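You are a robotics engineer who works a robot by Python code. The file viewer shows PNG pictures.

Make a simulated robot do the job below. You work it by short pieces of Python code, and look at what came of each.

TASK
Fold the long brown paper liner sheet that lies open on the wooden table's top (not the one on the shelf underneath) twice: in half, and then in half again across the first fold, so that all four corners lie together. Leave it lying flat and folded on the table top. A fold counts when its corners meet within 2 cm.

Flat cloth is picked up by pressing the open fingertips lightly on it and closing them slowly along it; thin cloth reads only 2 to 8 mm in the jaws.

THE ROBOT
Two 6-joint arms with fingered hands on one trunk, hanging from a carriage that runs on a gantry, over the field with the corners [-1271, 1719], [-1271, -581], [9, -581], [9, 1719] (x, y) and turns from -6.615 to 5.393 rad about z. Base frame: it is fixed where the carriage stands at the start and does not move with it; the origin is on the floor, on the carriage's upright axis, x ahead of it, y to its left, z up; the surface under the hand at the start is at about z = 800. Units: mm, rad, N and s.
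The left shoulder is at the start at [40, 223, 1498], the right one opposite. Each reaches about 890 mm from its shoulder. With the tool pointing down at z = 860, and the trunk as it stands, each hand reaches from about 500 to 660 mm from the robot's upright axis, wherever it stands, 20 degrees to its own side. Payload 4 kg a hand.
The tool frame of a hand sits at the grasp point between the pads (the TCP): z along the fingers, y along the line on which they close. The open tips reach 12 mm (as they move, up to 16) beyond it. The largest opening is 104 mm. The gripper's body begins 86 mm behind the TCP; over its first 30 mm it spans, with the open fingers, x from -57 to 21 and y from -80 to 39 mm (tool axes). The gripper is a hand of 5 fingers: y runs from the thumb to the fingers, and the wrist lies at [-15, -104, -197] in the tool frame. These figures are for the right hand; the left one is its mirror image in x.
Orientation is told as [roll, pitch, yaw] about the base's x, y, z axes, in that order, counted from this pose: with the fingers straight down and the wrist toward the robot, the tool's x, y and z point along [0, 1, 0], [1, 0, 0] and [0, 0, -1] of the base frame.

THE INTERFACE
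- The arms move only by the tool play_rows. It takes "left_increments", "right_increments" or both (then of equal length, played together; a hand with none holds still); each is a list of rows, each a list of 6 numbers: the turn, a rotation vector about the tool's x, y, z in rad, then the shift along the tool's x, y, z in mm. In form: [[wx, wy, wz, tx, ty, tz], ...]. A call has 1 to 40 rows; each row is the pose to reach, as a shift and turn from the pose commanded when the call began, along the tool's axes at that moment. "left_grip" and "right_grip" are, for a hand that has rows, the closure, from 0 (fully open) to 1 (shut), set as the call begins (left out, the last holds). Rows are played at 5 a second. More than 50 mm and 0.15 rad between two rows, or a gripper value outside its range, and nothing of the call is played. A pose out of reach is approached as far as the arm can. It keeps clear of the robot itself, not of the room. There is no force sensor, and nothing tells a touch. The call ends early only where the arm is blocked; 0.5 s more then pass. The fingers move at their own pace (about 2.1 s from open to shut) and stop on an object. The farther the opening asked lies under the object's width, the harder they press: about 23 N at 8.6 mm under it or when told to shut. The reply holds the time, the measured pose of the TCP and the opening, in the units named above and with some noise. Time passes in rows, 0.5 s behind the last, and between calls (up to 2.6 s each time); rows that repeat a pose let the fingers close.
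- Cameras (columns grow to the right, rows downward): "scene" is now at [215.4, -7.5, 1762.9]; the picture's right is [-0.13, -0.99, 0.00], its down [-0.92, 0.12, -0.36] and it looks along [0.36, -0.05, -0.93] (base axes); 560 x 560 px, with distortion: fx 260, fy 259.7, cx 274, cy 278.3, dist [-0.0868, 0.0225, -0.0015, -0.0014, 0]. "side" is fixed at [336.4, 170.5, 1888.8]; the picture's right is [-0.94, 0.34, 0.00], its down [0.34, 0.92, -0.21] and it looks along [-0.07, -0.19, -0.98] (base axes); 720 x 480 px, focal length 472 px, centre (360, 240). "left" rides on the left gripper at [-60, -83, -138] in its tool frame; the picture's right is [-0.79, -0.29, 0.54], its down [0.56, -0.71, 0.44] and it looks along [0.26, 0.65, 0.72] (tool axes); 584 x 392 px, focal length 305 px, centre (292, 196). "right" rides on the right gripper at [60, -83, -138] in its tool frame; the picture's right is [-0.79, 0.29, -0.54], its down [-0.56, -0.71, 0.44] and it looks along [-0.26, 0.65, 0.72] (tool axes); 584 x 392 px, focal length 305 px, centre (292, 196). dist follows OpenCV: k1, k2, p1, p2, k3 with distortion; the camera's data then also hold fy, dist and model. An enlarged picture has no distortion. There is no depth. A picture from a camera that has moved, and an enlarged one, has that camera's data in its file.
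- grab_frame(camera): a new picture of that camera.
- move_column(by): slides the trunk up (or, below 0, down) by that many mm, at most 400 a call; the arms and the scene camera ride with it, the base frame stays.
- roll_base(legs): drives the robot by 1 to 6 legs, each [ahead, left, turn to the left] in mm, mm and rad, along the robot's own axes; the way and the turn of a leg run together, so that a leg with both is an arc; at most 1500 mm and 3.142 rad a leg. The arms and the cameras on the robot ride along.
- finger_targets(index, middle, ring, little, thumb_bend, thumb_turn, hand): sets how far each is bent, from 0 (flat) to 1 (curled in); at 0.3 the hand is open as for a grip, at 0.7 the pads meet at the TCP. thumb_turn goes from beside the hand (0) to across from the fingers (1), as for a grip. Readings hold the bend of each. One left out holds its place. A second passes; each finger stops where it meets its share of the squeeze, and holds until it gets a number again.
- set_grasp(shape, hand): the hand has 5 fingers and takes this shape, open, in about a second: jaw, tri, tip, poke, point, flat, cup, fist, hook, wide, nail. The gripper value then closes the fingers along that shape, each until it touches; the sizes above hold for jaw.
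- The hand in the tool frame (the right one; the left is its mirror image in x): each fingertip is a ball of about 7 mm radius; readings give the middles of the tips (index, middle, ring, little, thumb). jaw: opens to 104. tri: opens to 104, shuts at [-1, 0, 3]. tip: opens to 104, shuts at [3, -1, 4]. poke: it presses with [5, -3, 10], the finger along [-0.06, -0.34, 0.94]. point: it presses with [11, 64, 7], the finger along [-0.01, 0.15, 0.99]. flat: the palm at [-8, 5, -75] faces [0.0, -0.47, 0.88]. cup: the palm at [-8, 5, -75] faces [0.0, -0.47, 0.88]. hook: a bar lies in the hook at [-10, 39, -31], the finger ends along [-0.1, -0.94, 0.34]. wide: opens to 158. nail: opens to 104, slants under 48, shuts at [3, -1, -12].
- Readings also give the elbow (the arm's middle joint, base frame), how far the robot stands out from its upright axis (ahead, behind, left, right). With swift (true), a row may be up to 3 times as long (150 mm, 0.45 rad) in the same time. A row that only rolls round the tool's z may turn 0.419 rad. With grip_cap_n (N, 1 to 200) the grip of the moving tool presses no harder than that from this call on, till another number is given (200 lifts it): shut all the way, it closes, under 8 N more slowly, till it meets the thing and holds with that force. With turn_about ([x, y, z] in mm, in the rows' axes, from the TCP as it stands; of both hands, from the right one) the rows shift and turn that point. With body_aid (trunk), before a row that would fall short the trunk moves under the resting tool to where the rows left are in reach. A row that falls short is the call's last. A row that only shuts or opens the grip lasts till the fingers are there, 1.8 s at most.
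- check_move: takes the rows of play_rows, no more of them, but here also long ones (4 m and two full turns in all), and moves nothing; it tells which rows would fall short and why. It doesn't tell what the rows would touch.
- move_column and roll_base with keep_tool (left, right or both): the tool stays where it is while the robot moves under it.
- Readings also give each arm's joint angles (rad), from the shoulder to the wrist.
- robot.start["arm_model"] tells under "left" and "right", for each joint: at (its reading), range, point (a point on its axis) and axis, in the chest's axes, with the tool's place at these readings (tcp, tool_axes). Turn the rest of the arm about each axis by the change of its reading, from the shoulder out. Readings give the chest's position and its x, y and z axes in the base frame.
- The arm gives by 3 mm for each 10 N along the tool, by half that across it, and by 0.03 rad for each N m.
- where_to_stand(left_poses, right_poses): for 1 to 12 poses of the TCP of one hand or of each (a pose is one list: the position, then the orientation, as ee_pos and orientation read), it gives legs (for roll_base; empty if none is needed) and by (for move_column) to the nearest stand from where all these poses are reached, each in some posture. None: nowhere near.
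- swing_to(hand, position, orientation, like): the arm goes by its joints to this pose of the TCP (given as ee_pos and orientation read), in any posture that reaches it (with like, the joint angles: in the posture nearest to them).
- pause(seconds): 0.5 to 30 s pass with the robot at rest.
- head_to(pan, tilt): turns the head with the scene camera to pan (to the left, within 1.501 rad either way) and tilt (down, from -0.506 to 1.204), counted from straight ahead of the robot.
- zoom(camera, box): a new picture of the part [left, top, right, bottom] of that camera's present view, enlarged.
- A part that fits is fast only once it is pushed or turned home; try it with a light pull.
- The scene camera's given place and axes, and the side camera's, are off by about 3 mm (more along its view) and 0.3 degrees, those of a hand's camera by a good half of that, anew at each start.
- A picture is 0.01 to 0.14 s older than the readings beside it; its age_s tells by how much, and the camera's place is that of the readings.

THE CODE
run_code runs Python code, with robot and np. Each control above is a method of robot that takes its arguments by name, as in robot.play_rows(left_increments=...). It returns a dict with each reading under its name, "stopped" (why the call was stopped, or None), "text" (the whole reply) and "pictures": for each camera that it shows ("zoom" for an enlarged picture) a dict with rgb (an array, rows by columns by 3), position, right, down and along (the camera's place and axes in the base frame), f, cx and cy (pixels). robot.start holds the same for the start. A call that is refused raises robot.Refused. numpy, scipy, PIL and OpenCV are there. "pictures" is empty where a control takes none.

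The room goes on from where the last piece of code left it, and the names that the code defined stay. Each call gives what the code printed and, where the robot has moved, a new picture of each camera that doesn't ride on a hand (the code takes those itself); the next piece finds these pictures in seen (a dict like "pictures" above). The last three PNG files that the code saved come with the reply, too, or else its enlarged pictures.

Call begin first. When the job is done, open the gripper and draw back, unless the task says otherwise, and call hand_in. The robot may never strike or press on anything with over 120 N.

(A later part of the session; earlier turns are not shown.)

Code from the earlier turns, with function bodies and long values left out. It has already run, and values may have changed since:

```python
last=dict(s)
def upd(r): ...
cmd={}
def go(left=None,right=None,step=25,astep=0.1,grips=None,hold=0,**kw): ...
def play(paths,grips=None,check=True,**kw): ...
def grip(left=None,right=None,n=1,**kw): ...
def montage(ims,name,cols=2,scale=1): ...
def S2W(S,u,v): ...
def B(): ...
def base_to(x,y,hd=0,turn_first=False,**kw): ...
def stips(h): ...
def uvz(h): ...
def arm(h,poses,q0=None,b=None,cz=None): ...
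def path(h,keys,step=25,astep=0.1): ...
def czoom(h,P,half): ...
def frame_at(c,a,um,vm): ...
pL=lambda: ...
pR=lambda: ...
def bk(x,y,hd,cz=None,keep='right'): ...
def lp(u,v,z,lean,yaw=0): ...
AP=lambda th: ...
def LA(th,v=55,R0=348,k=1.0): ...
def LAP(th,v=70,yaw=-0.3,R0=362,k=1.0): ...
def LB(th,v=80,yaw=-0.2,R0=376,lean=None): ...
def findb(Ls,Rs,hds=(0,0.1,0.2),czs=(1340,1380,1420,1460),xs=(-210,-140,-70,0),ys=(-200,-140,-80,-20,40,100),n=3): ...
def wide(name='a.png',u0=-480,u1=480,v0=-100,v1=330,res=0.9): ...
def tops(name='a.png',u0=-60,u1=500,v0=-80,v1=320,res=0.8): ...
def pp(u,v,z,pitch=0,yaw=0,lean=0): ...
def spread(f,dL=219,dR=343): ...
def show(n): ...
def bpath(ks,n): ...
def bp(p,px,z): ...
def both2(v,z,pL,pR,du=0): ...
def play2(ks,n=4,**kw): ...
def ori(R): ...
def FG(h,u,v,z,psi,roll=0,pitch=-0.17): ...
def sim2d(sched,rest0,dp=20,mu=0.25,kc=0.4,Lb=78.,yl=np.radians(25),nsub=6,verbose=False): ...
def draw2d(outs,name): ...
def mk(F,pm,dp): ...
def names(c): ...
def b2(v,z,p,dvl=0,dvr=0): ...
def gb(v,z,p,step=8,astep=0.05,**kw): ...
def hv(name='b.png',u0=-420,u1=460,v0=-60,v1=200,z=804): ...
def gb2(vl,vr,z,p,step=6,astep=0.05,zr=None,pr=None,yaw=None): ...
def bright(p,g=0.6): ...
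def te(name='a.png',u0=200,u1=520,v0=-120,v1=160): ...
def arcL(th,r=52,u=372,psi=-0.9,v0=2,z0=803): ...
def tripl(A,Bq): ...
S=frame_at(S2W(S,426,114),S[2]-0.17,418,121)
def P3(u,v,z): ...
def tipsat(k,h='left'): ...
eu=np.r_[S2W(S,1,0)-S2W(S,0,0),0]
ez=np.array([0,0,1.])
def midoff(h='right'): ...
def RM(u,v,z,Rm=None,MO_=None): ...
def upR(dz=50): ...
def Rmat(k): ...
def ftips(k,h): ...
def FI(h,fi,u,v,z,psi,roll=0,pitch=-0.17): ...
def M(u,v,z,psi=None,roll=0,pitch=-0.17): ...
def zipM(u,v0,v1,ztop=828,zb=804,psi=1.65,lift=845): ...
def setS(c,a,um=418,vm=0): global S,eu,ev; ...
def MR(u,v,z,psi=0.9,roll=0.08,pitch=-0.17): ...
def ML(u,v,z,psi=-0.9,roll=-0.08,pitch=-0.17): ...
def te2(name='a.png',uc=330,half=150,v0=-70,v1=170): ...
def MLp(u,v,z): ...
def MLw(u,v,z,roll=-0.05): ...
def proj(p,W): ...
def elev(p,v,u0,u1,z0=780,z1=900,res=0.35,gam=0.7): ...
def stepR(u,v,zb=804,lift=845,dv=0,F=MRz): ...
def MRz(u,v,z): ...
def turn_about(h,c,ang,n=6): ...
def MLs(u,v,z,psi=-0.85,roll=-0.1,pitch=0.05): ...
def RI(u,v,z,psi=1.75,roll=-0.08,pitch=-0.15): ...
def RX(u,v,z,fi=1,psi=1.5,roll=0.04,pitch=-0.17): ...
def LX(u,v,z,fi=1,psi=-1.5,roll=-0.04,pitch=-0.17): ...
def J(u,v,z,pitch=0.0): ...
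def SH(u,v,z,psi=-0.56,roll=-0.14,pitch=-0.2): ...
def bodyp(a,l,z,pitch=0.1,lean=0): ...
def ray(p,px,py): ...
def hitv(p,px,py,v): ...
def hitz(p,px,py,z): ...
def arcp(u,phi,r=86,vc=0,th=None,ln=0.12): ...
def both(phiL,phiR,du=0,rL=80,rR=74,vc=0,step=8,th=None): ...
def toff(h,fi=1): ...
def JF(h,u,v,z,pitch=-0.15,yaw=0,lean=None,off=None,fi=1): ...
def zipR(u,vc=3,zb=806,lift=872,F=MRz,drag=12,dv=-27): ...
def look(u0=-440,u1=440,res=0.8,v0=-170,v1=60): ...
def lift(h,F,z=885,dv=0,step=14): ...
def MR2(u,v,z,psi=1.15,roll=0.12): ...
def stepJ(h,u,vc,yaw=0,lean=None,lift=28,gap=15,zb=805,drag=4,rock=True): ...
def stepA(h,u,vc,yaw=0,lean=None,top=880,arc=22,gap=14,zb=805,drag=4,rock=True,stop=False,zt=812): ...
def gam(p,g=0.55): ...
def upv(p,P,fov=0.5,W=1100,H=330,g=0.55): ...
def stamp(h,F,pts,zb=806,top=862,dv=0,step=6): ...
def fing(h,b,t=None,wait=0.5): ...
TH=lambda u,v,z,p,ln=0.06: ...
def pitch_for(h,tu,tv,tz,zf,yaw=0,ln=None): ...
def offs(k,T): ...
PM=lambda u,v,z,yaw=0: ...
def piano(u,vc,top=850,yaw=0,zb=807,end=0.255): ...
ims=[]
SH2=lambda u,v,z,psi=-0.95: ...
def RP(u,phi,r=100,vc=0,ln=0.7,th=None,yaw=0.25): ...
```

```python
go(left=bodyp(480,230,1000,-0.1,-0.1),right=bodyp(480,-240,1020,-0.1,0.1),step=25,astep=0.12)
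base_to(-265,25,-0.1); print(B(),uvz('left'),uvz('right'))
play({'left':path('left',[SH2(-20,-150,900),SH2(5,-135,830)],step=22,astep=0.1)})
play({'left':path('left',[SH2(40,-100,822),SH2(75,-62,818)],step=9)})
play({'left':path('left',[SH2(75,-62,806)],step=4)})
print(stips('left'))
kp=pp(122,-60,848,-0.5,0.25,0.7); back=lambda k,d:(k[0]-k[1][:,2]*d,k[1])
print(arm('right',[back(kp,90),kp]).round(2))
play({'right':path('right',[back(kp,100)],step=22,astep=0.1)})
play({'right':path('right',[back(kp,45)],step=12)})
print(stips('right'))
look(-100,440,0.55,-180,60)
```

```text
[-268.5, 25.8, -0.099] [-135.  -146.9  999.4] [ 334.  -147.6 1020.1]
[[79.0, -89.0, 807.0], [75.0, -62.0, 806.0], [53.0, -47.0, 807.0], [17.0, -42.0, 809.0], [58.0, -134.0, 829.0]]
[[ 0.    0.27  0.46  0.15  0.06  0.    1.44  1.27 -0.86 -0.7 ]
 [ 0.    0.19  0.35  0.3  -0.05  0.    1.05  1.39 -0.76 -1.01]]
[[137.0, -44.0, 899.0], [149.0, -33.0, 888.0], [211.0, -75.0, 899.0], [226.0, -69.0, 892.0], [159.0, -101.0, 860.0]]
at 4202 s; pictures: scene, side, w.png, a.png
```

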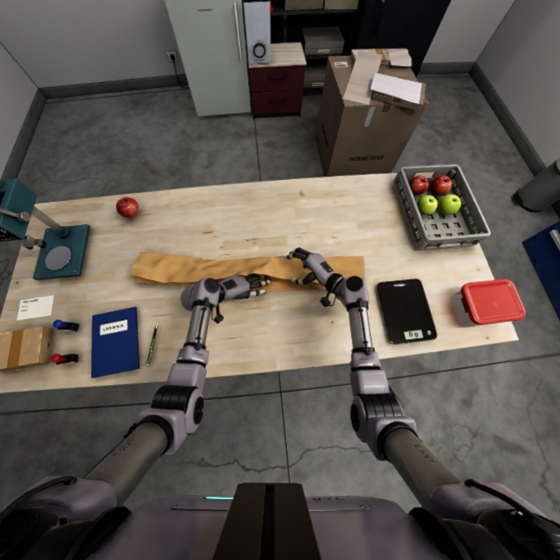

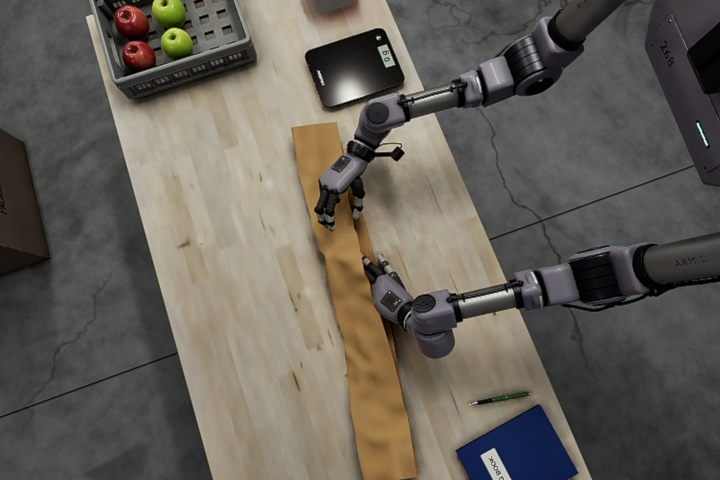

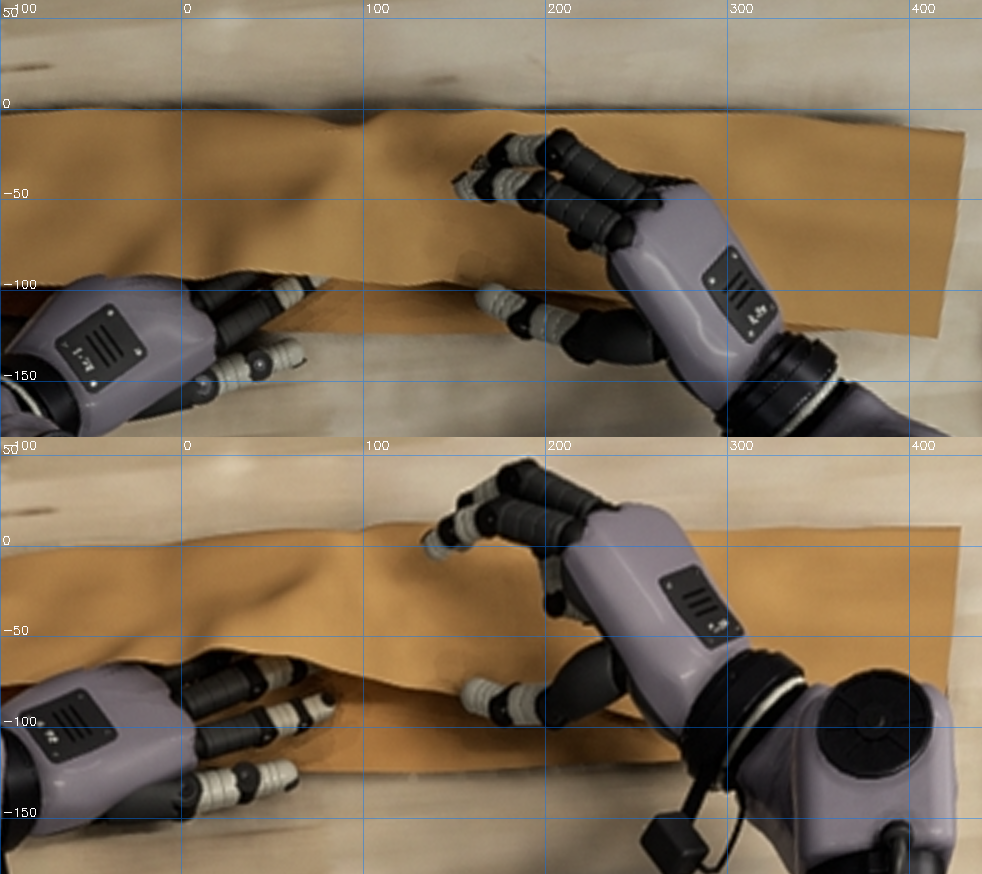

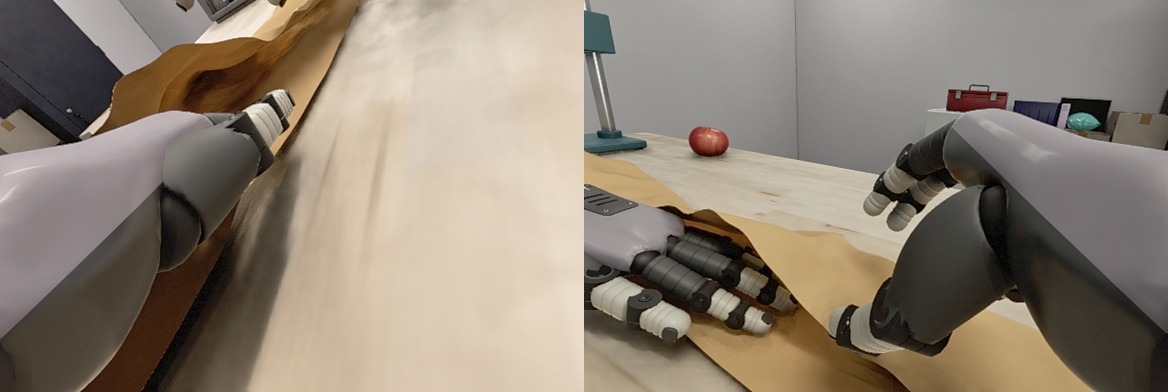

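```python
oT=toff('right',4)
TR=lambda u,v,z,p=-0.5: JF('right',u,v,z,p,0.25,0.7,off=oT)
for k in (TR(135,-125,850),TR(120,-120,820),TR(112,-80,818)): print(offs(k,last['right_fingertips']).tolist(), 'wrist', offs(k,[[-15,-104,-197],[60,-83,-138]]).tolist())
play({'right':path('right',[TR(140,-128,850),TR(120,-122,821)],step=8)})
play({'right':path('right',[TR(113,-80,819)],step=6)})
print(stips('right'))
look(-100,440,0.55,-180,60)
```

```text
[[112.0, -68.0, 889.0], [124.0, -57.0, 878.0], [187.0, -98.0, 888.0], [202.0, -93.0, 882.0], [135.0, -125.0, 850.0]] wrist [[302.0, -213.0, 943.0], [206.0, -221.0, 956.0]]
[[97.0, -63.0, 859.0], [109.0, -52.0, 848.0], [172.0, -93.0, 858.0], [187.0, -88.0, 852.0], [120.0, -120.0, 820.0]] wrist [[287.0, -208.0, 913.0], [191.0, -216.0, 926.0]]
[[89.0, -23.0, 857.0], [101.0, -12.0, 846.0], [164.0, -53.0, 856.0], [179.0, -48.0, 850.0], [112.0, -80.0, 818.0]] wrist [[279.0, -168.0, 911.0], [183.0, -176.0, 924.0]]
[[90.0, -23.0, 857.0], [102.0, -12.0, 846.0], [165.0, -54.0, 857.0], [180.0, -49.0, 851.0], [113.0, -81.0, 818.0]]
at 4210 s; pictures: scene, side, w.png, a.png
```

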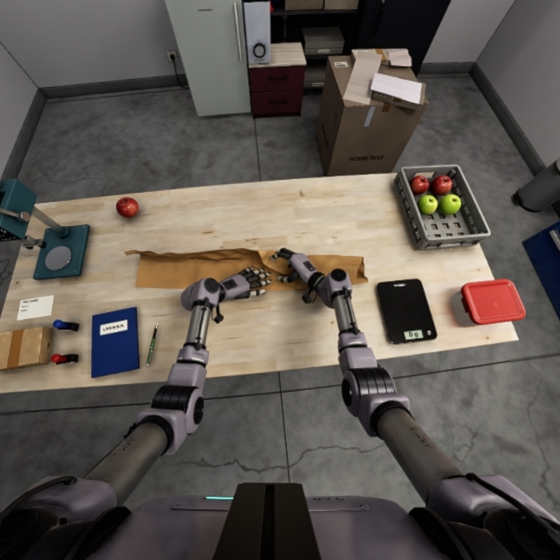

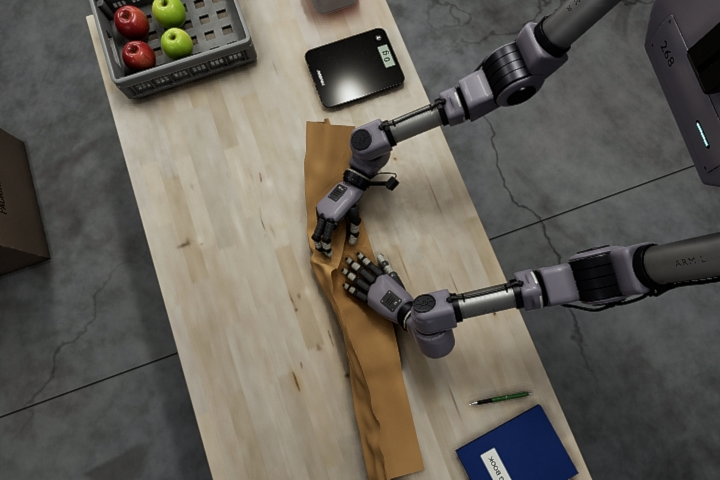

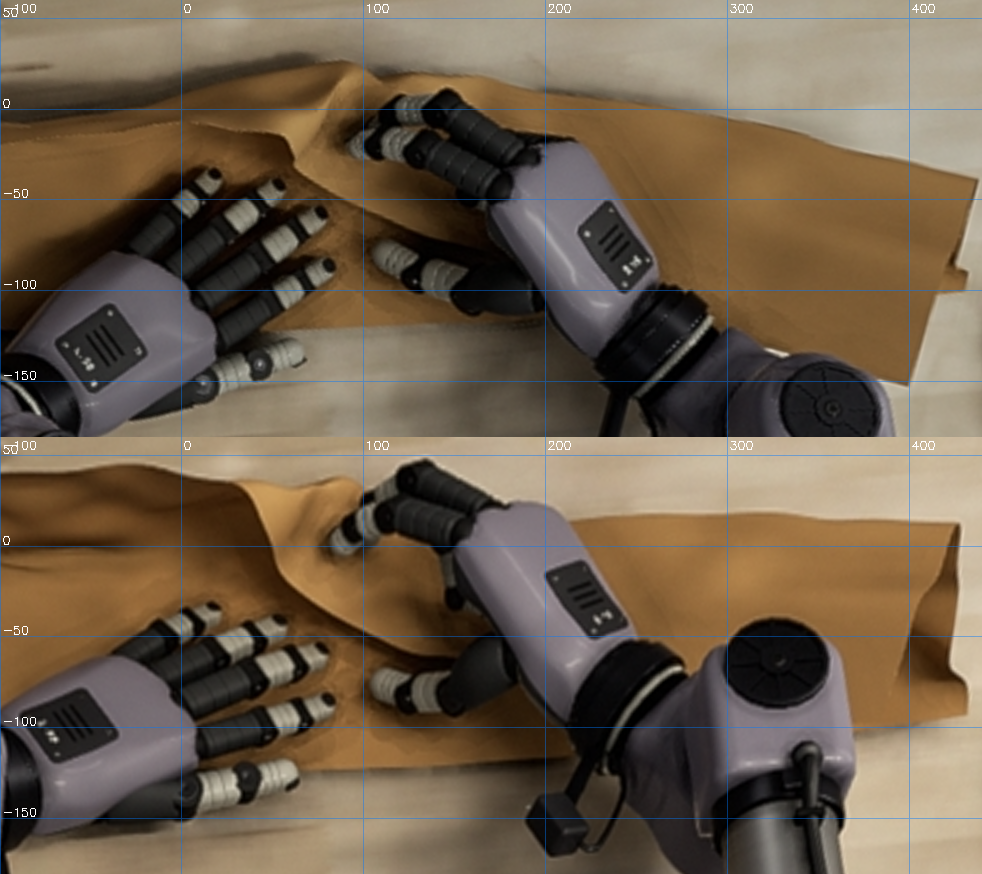

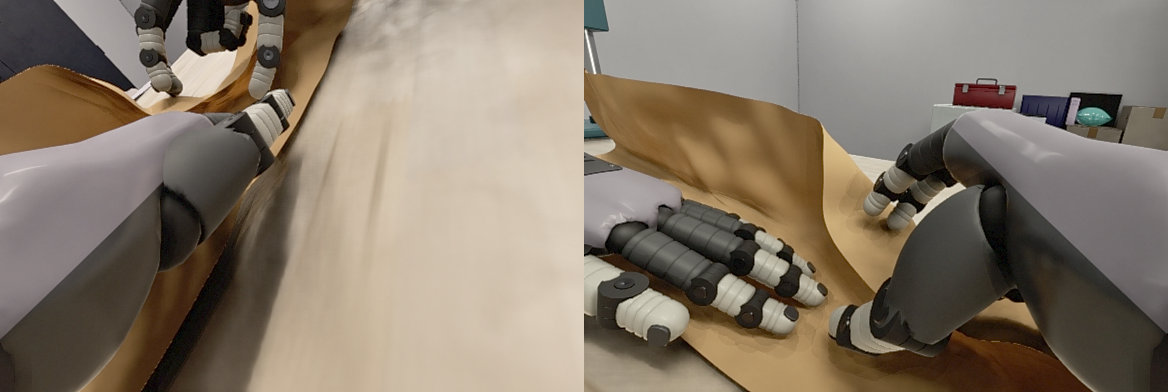

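```python
play({'right':path('right',[TR(120,-125,821),TR(135,-150,835)],step=6)})
print(stips('right'))
look(-460,440,0.8,-180,90)
```

```text
[[113.0, -93.0, 875.0], [126.0, -82.0, 865.0], [187.0, -123.0, 875.0], [203.0, -118.0, 868.0], [136.0, -150.0, 836.0]]
at 4217 s; pictures: scene, side, w.png, a.png
```

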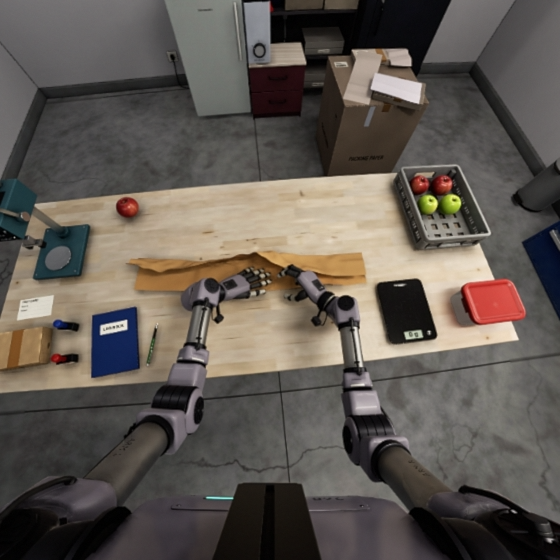

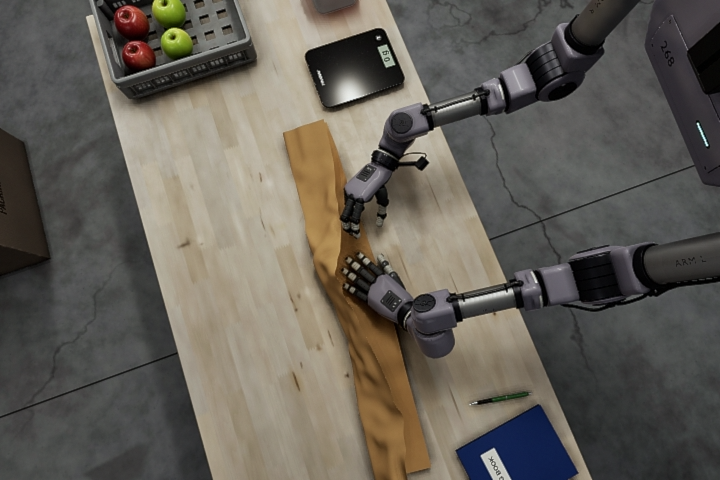

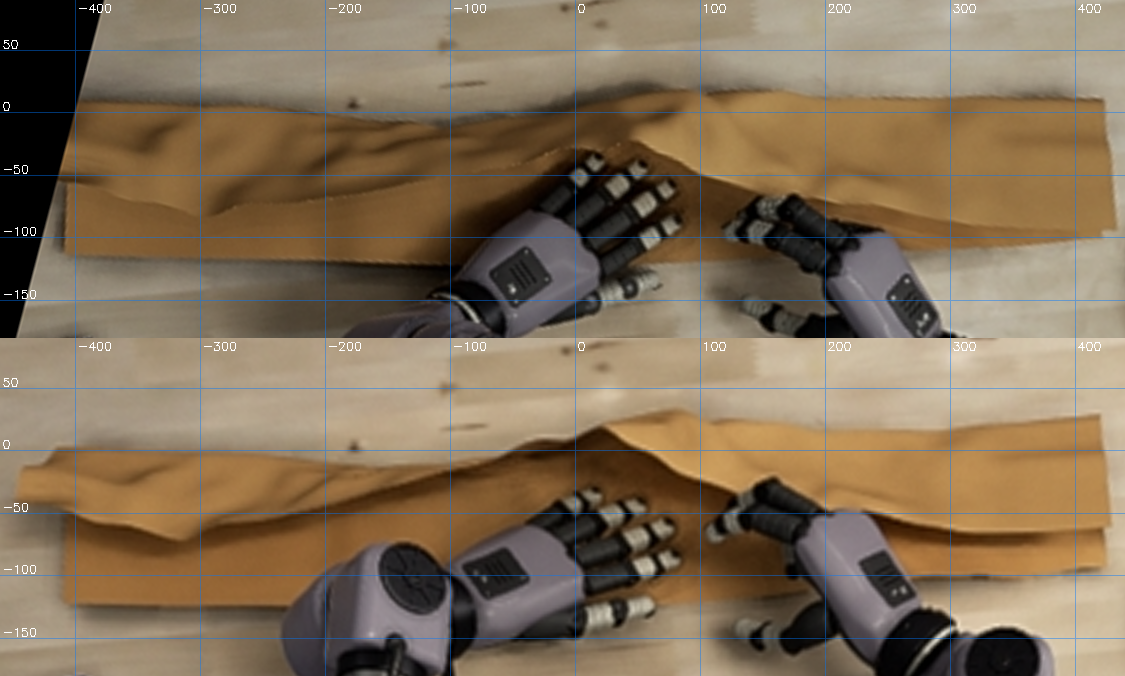

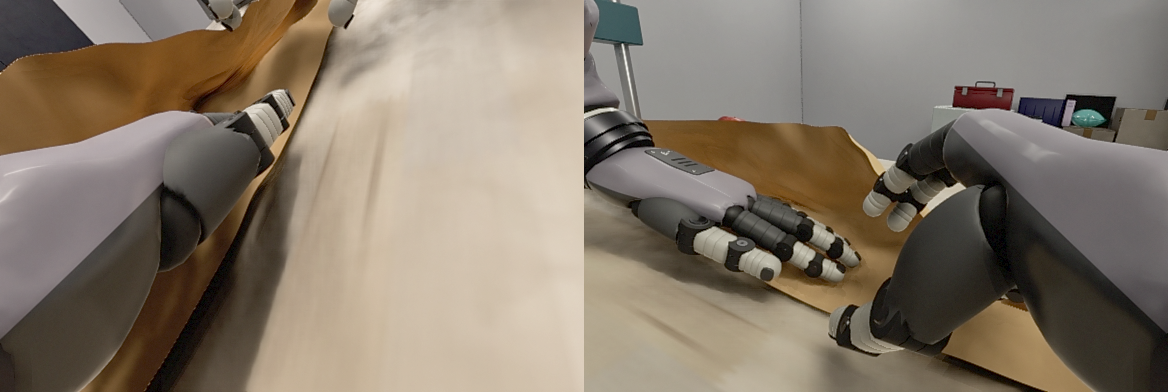

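```python
play({'right':path('right',[TR(200,-160,890)],step=14)})
play({'left':path('left',[SH2(75,-62,815),SH2(110,-42,814),SH2(135,-24,812)],step=6)})
play({'left':path('left',[SH2(135,-23,804)],step=3)})
print(stips('left'))
look(-100,440,0.55,-180,60)
```

```text
[[140.0, -48.0, 813.0], [135.0, -21.0, 808.0], [113.0, -6.0, 808.0], [78.0, -1.0, 810.0], [118.0, -94.0, 828.0]]
at 4226 s; pictures: scene, side, w.png, a.png
```

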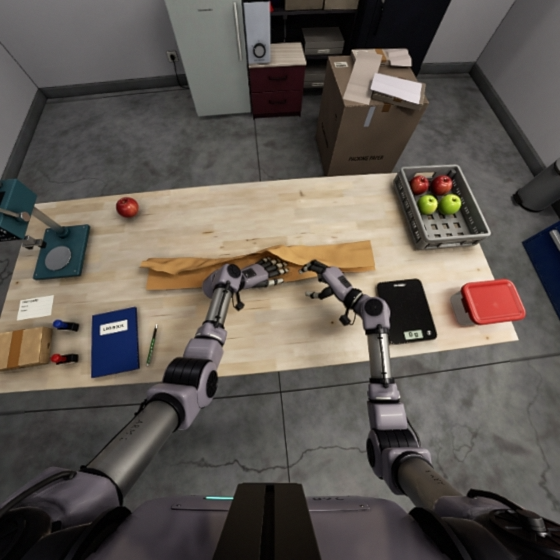

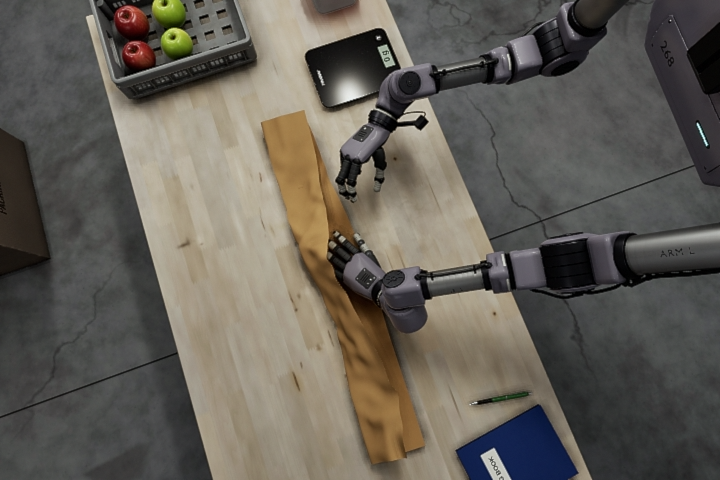

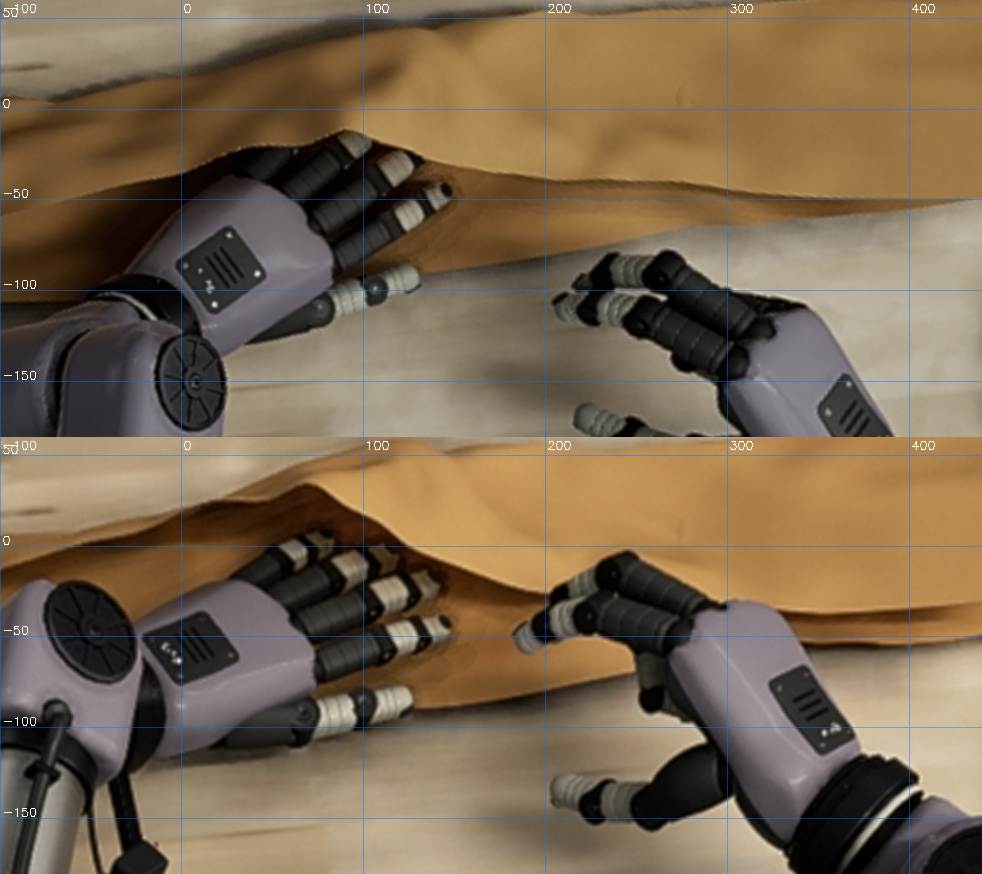

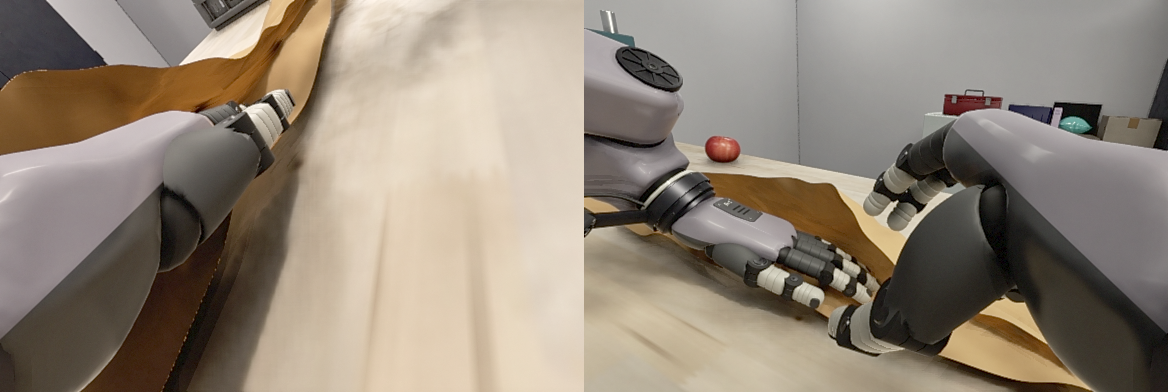

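```python
setS(S2W(S,45,23),0.015,0,0); print(S,stips('left'))
go(right=pp(260,-200,940,-0.2,0.4,0.2),step=20,astep=0.1)
upd(robot.set_grasp(shape='flat',hand='right')); grip(right=0.4,n=3,grip_cap_n=200)
MR5=lambda u,v,z,psi=0.5: FI('right',1,u,v,z,psi,0.14,-0.2)
print(ftips(MR5(0,0,807),'right').round(0).tolist())
print(arm('right',[MR5(200,-110,804)]).round(2),arm('left',[SH2(110,-22,804,-1.0),SH2(160,-22,804,-1.0)]).round(2))
look(-460,440,0.8,-180,90)
```

```text
[385.438   9.332   0.015] [[87.0, -81.0, 813.0], [84.0, -54.0, 808.0], [64.0, -37.0, 808.0], [30.0, -27.0, 810.0], [59.0, -125.0, 828.0]]
[[-16.0, -21.0, 812.0], [0.0, 0.0, 807.0], [26.0, 3.0, 806.0], [60.0, -7.0, 810.0], [-15.0, -70.0, 830.0]]
[[ 0.    0.31  0.52  0.06  0.12  0.    1.33  0.88 -0.86 -0.93]] [[ 0.    0.06  0.2   0.64 -0.2   0.    0.46  0.81 -0.7  -1.29]
 [ 0.06  0.05  0.13  0.63 -0.28  0.    0.46  0.66 -0.62 -1.15]]
at 4235 s; pictures: scene, side, w.png, a.png
```

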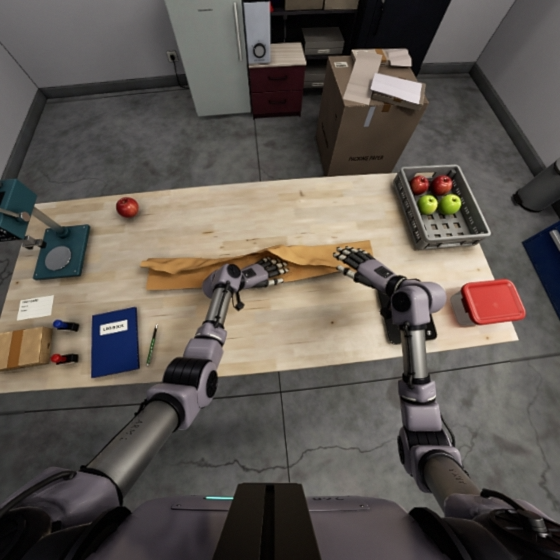

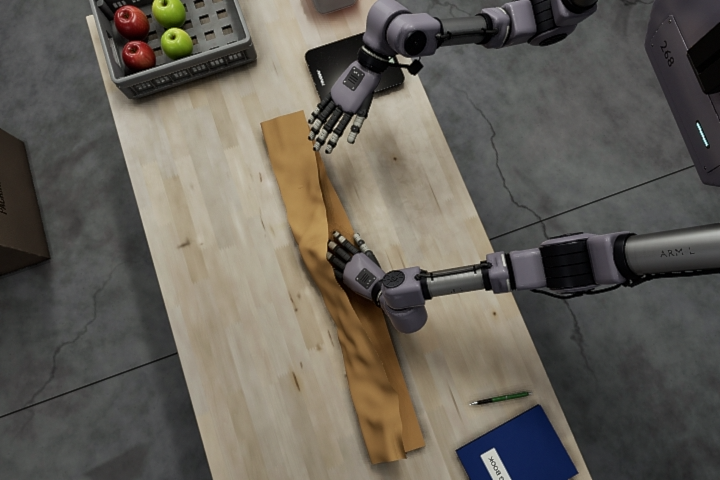

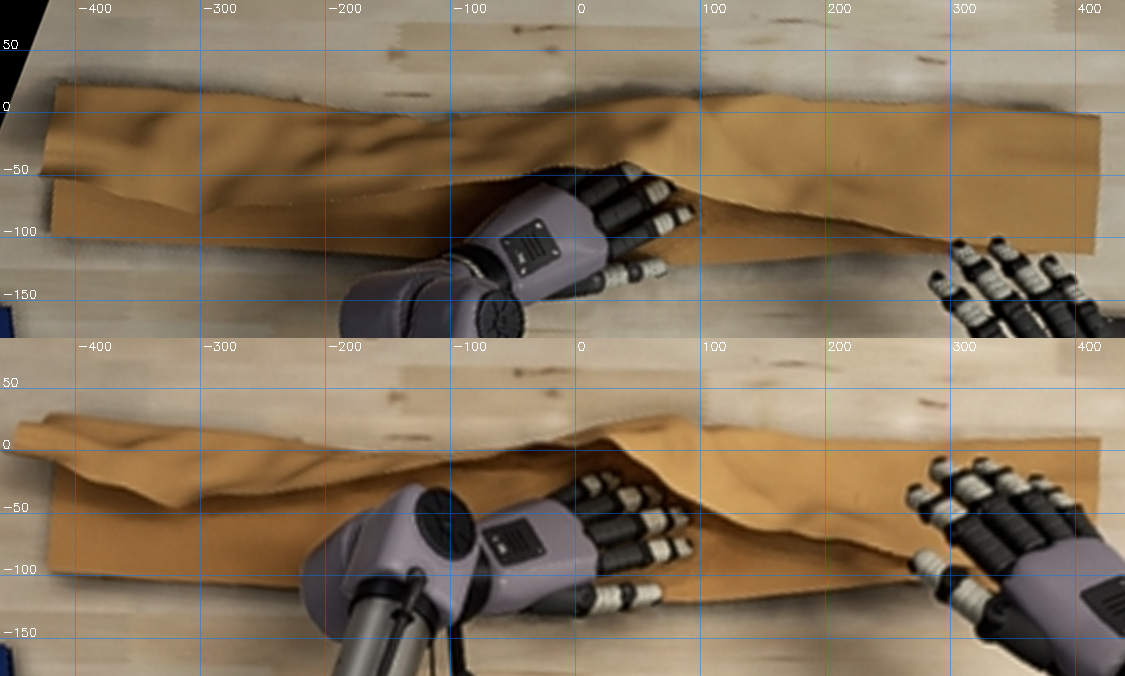

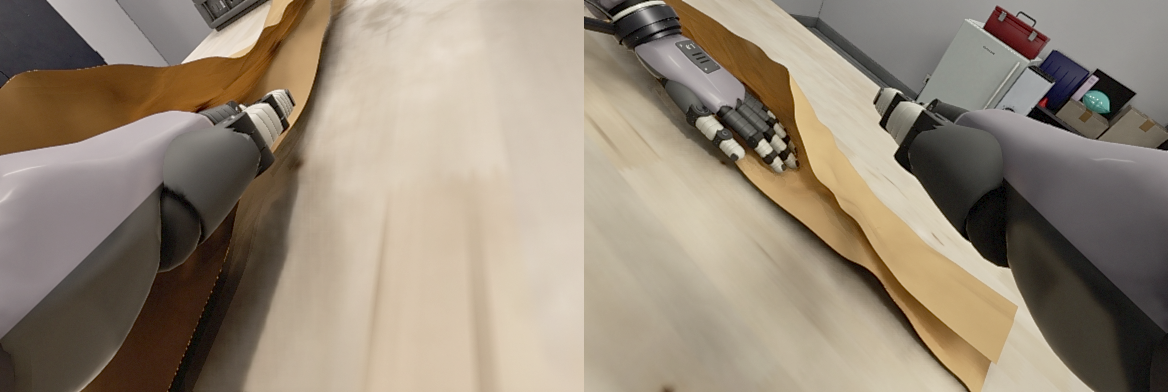

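```python
b=findb([cmd['left'],SH2(150,-20,804)],[MR5(190,-104,804),RP(165,1.2,105),RP(165,0.8,100)],hds=(-0.1,0.0,0.1),czs=(1400,),xs=(-260,-220,-180,-140),ys=(-130,-100,-70,-40,-10,20),n=4)
bk(b[3],b[4],b[1],None,keep='left'); print(stips('left'))
play({'right':path('right',[MR5(190,-108,880),MR5(190,-106,830)],step=18)})
play({'right':path('right',[MR5(190,-105,803)],step=5)})
print(stips('right'))
look(-100,440,0.55,-180,60)
```

```text
(-0.02, -0.1, 1400, -260, -70, [0.0, 0.2, 0.26, -0.14, 0.8, 1085.78, -0.82], [0.0, 0.2, 0.28, -0.12, 1.0, 1059.16, -0.83])
(-0.04, -0.1, 1400, -220, -70, [0.0, 0.29, 0.24, -0.16, 1.05, 1067.88, -0.88], [0.0, 0.25, 0.28, -0.12, 1.24, 1057.28, -0.84])
(-0.04, 0.0, 1400, -260, -100, [0.0, 0.12, 0.24, -0.16, 0.62, 1102.86, -0.82], [0.0, 0.22, 0.28, -0.12, 1.15, 1057.33, -0.77])
(-0.06, -0.1, 1400, -260, -40, [0.0, 0.17, 0.22, -0.18, 0.73, 1087.86, -0.77], [0.0, 0.2, 0.35, -0.05, 0.99, 1057.32, -0.84])
[-262.2, -66.4, -0.098] None [ 356.6 -192.5  940.4] [   5.8 -115.6  766.9]
[[87.0, -81.0, 813.0], [86.0, -55.0, 807.0], [64.0, -38.0, 807.0], [31.0, -27.0, 811.0], [60.0, -125.0, 829.0]]
[[175.0, -125.0, 812.0], [191.0, -104.0, 808.0], [218.0, -99.0, 807.0], [251.0, -111.0, 809.0], [175.0, -174.0, 830.0]]
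at 4249 s; pictures: scene, side, w.png, a.png
```

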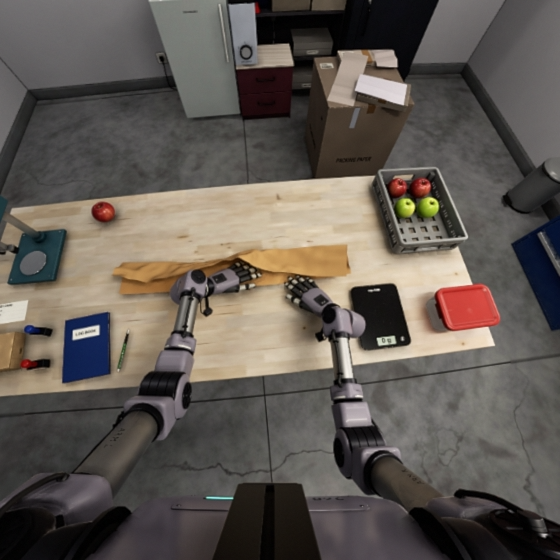

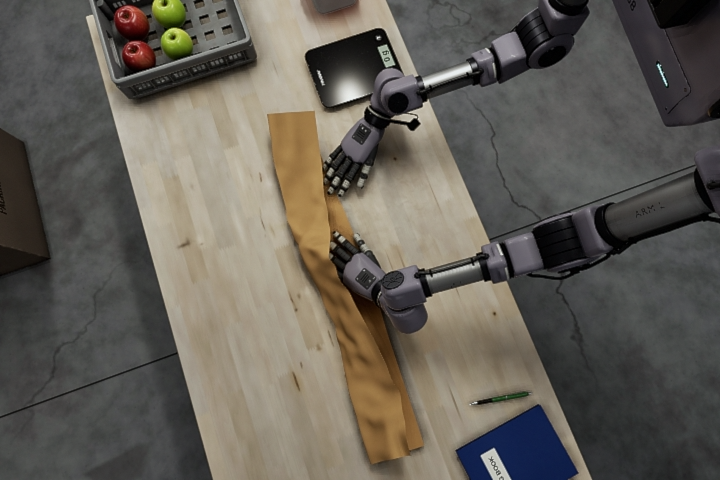

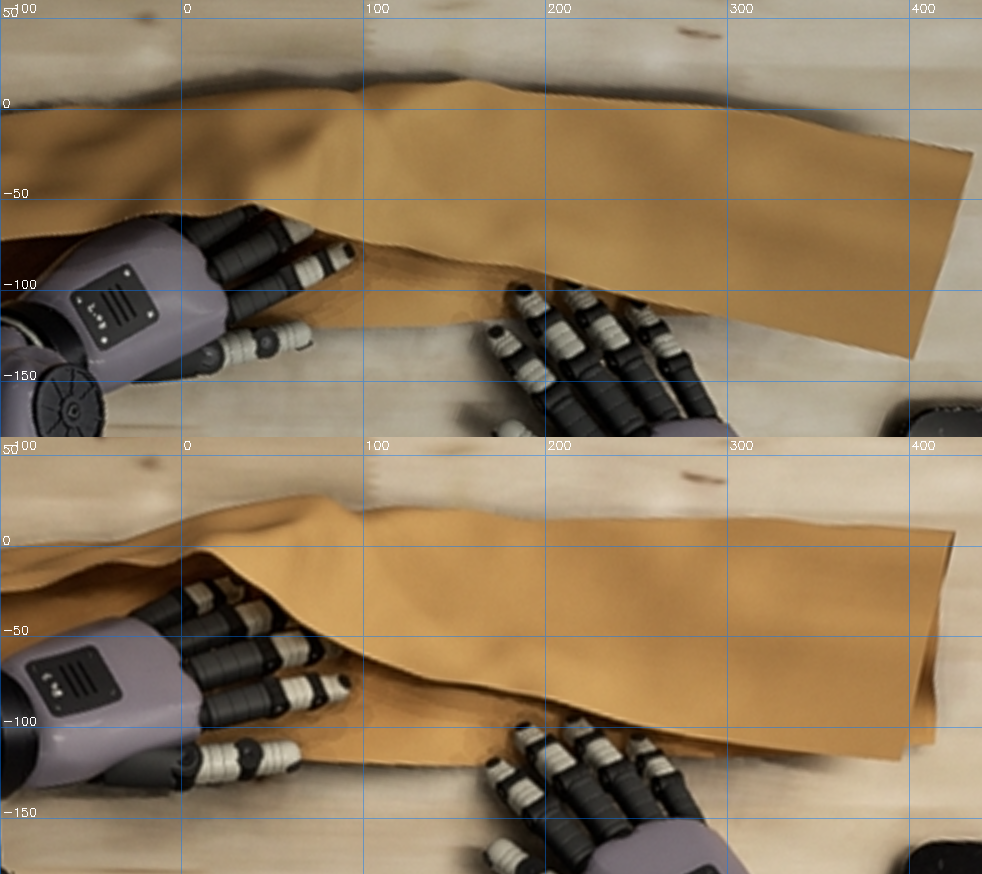

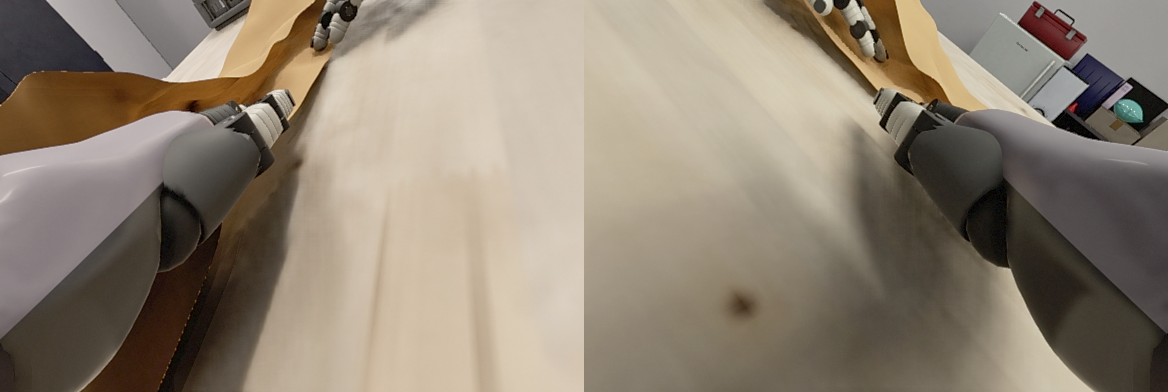

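```python
print(arm('left',[SH2(115,-13,804,-0.72)]).round(2))
play({'left':path('left',[SH2(86,-55,817,-0.95),SH2(100,-35,816,-0.8),SH2(115,-14,813,-0.72)],step=5,astep=0.04)})
play({'left':path('left',[SH2(115,-14,804,-0.72)],step=3)})
print(stips('left'),stips('right'))
look(-100,440,0.55,-180,60)
```

```text
[[ 0.    0.27  0.23  0.3  -0.17  0.    1.01  0.57 -0.7  -0.89]]
[[124.0, -37.0, 810.0], [115.0, -12.0, 807.0], [89.0, -2.0, 807.0], [54.0, -7.0, 809.0], [114.0, -87.0, 827.0]] [[176.0, -125.0, 813.0], [193.0, -105.0, 807.0], [220.0, -102.0, 807.0], [253.0, -111.0, 810.0], [177.0, -174.0, 830.0]]
at 4258 s; pictures: scene, side, w.png, a.png
```

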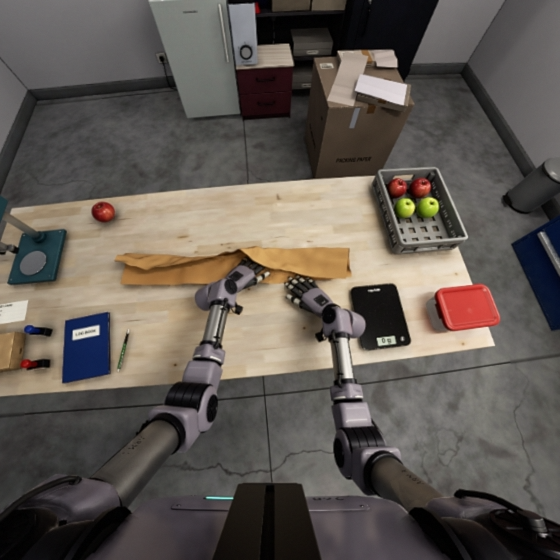

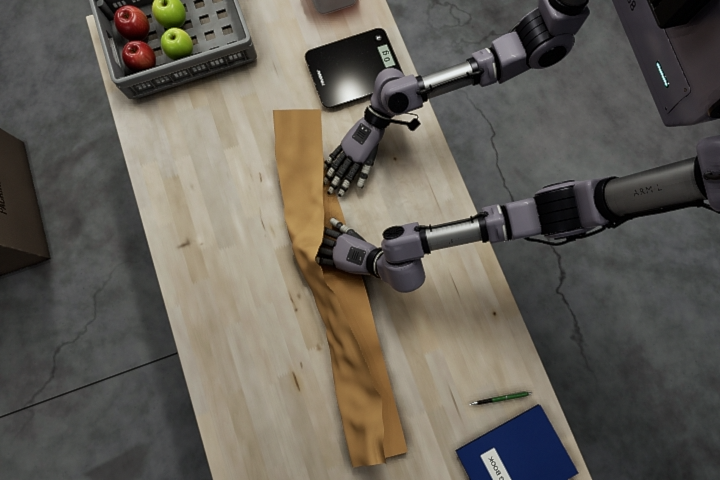

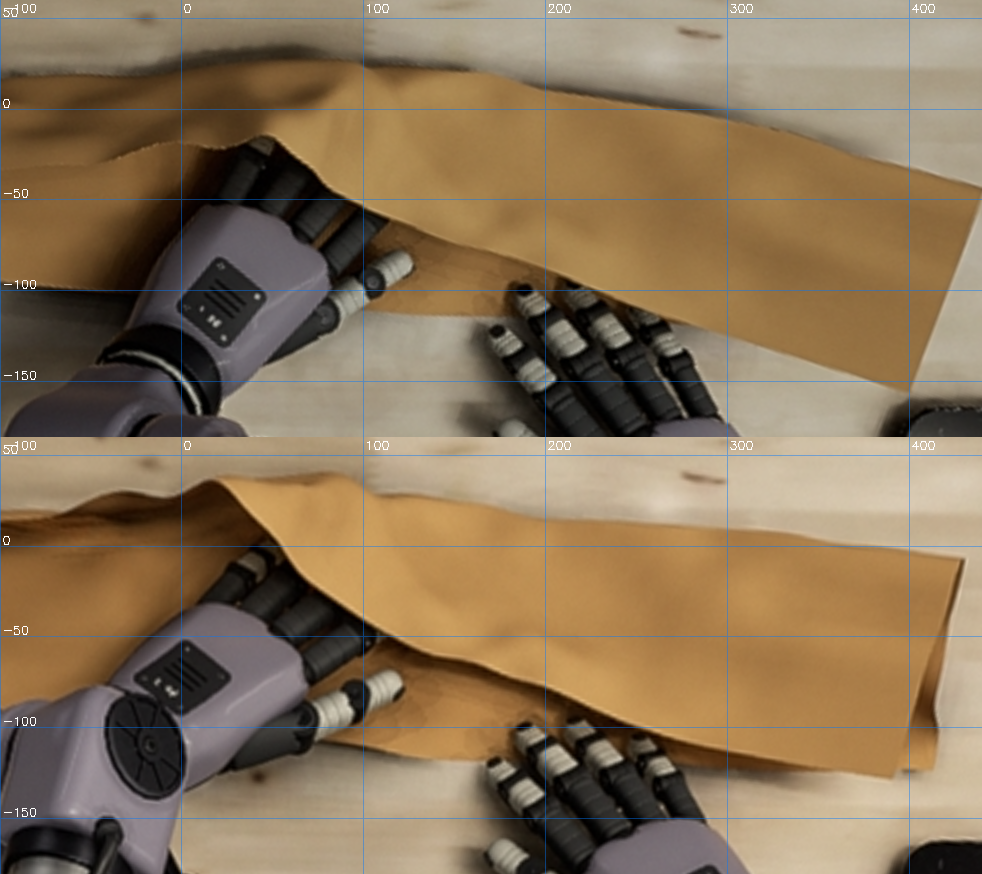

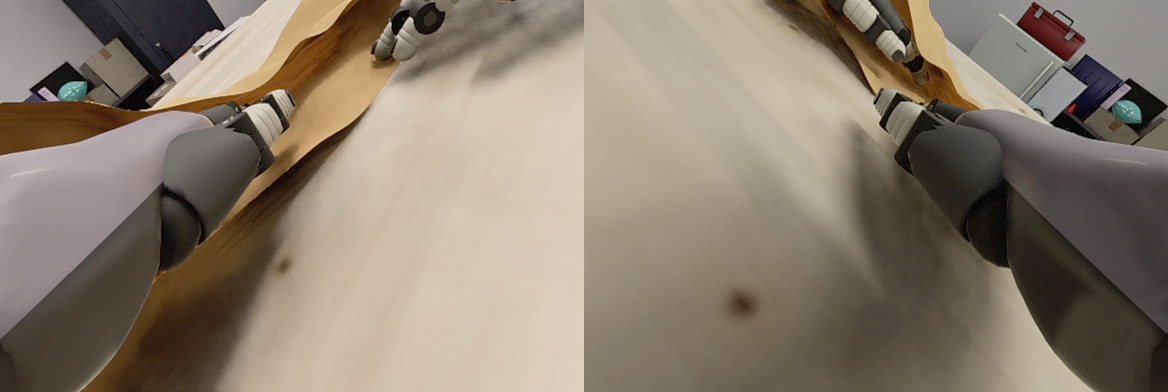

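```python
play({'left':path('left',[SH2(115,-14,801,-0.72)],step=3)})
play({'right':path('right',[MR5(190,-108,825),MR5(230,-170,900)],step=10)})
go(right=pp(250,-190,920,-0.5,0.25,0.7),step=15,astep=0.08)
upd(robot.set_grasp(shape='tri',hand='right')); grip(right=0.3,n=6,grip_cap_n=200)
upd(robot.finger_targets(hand='right',thumb_bend=0.72)); upd(robot.pause(seconds=1.0)); print(last['right_fingertips'],last['right_bend'])
oT=toff('right',4)
k=TR(152,-55,818); print(offs(k,last['right_fingertips']).tolist(), 'wrist', offs(k,[[-15,-104,-197],[60,-83,-138]]).tolist()); print(arm('right',[k]).round(2))
print(stips('left'))
look(-100,440,0.55,-180,60)
```

```text
[[9.0, 42.9, 3.6], [-9.8, 43.6, 4.2], [-25.6, -6.7, -55.6], [-42.7, -10.6, -62.8], [6.5, -5.1, 2.4]] [0.42, 0.42, 0.95, 0.96, 0.74, 0.99]
[[139.0, -15.0, 842.0], [151.0, -5.0, 831.0], [215.0, -52.0, 838.0], [233.0, -48.0, 831.0], [152.0, -55.0, 818.0]] wrist [[330.0, -168.0, 892.0], [234.0, -175.0, 905.0]]
[[ 0.08  0.07  0.39  0.61 -0.01  0.    0.47  1.65 -0.84 -1.38]]
[[125.0, -36.0, 813.0], [115.0, -12.0, 808.0], [90.0, -1.0, 807.0], [55.0, -5.0, 810.0], [115.0, -86.0, 828.0]]
at 4275 s; pictures: scene, side, w.png, a.png
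```

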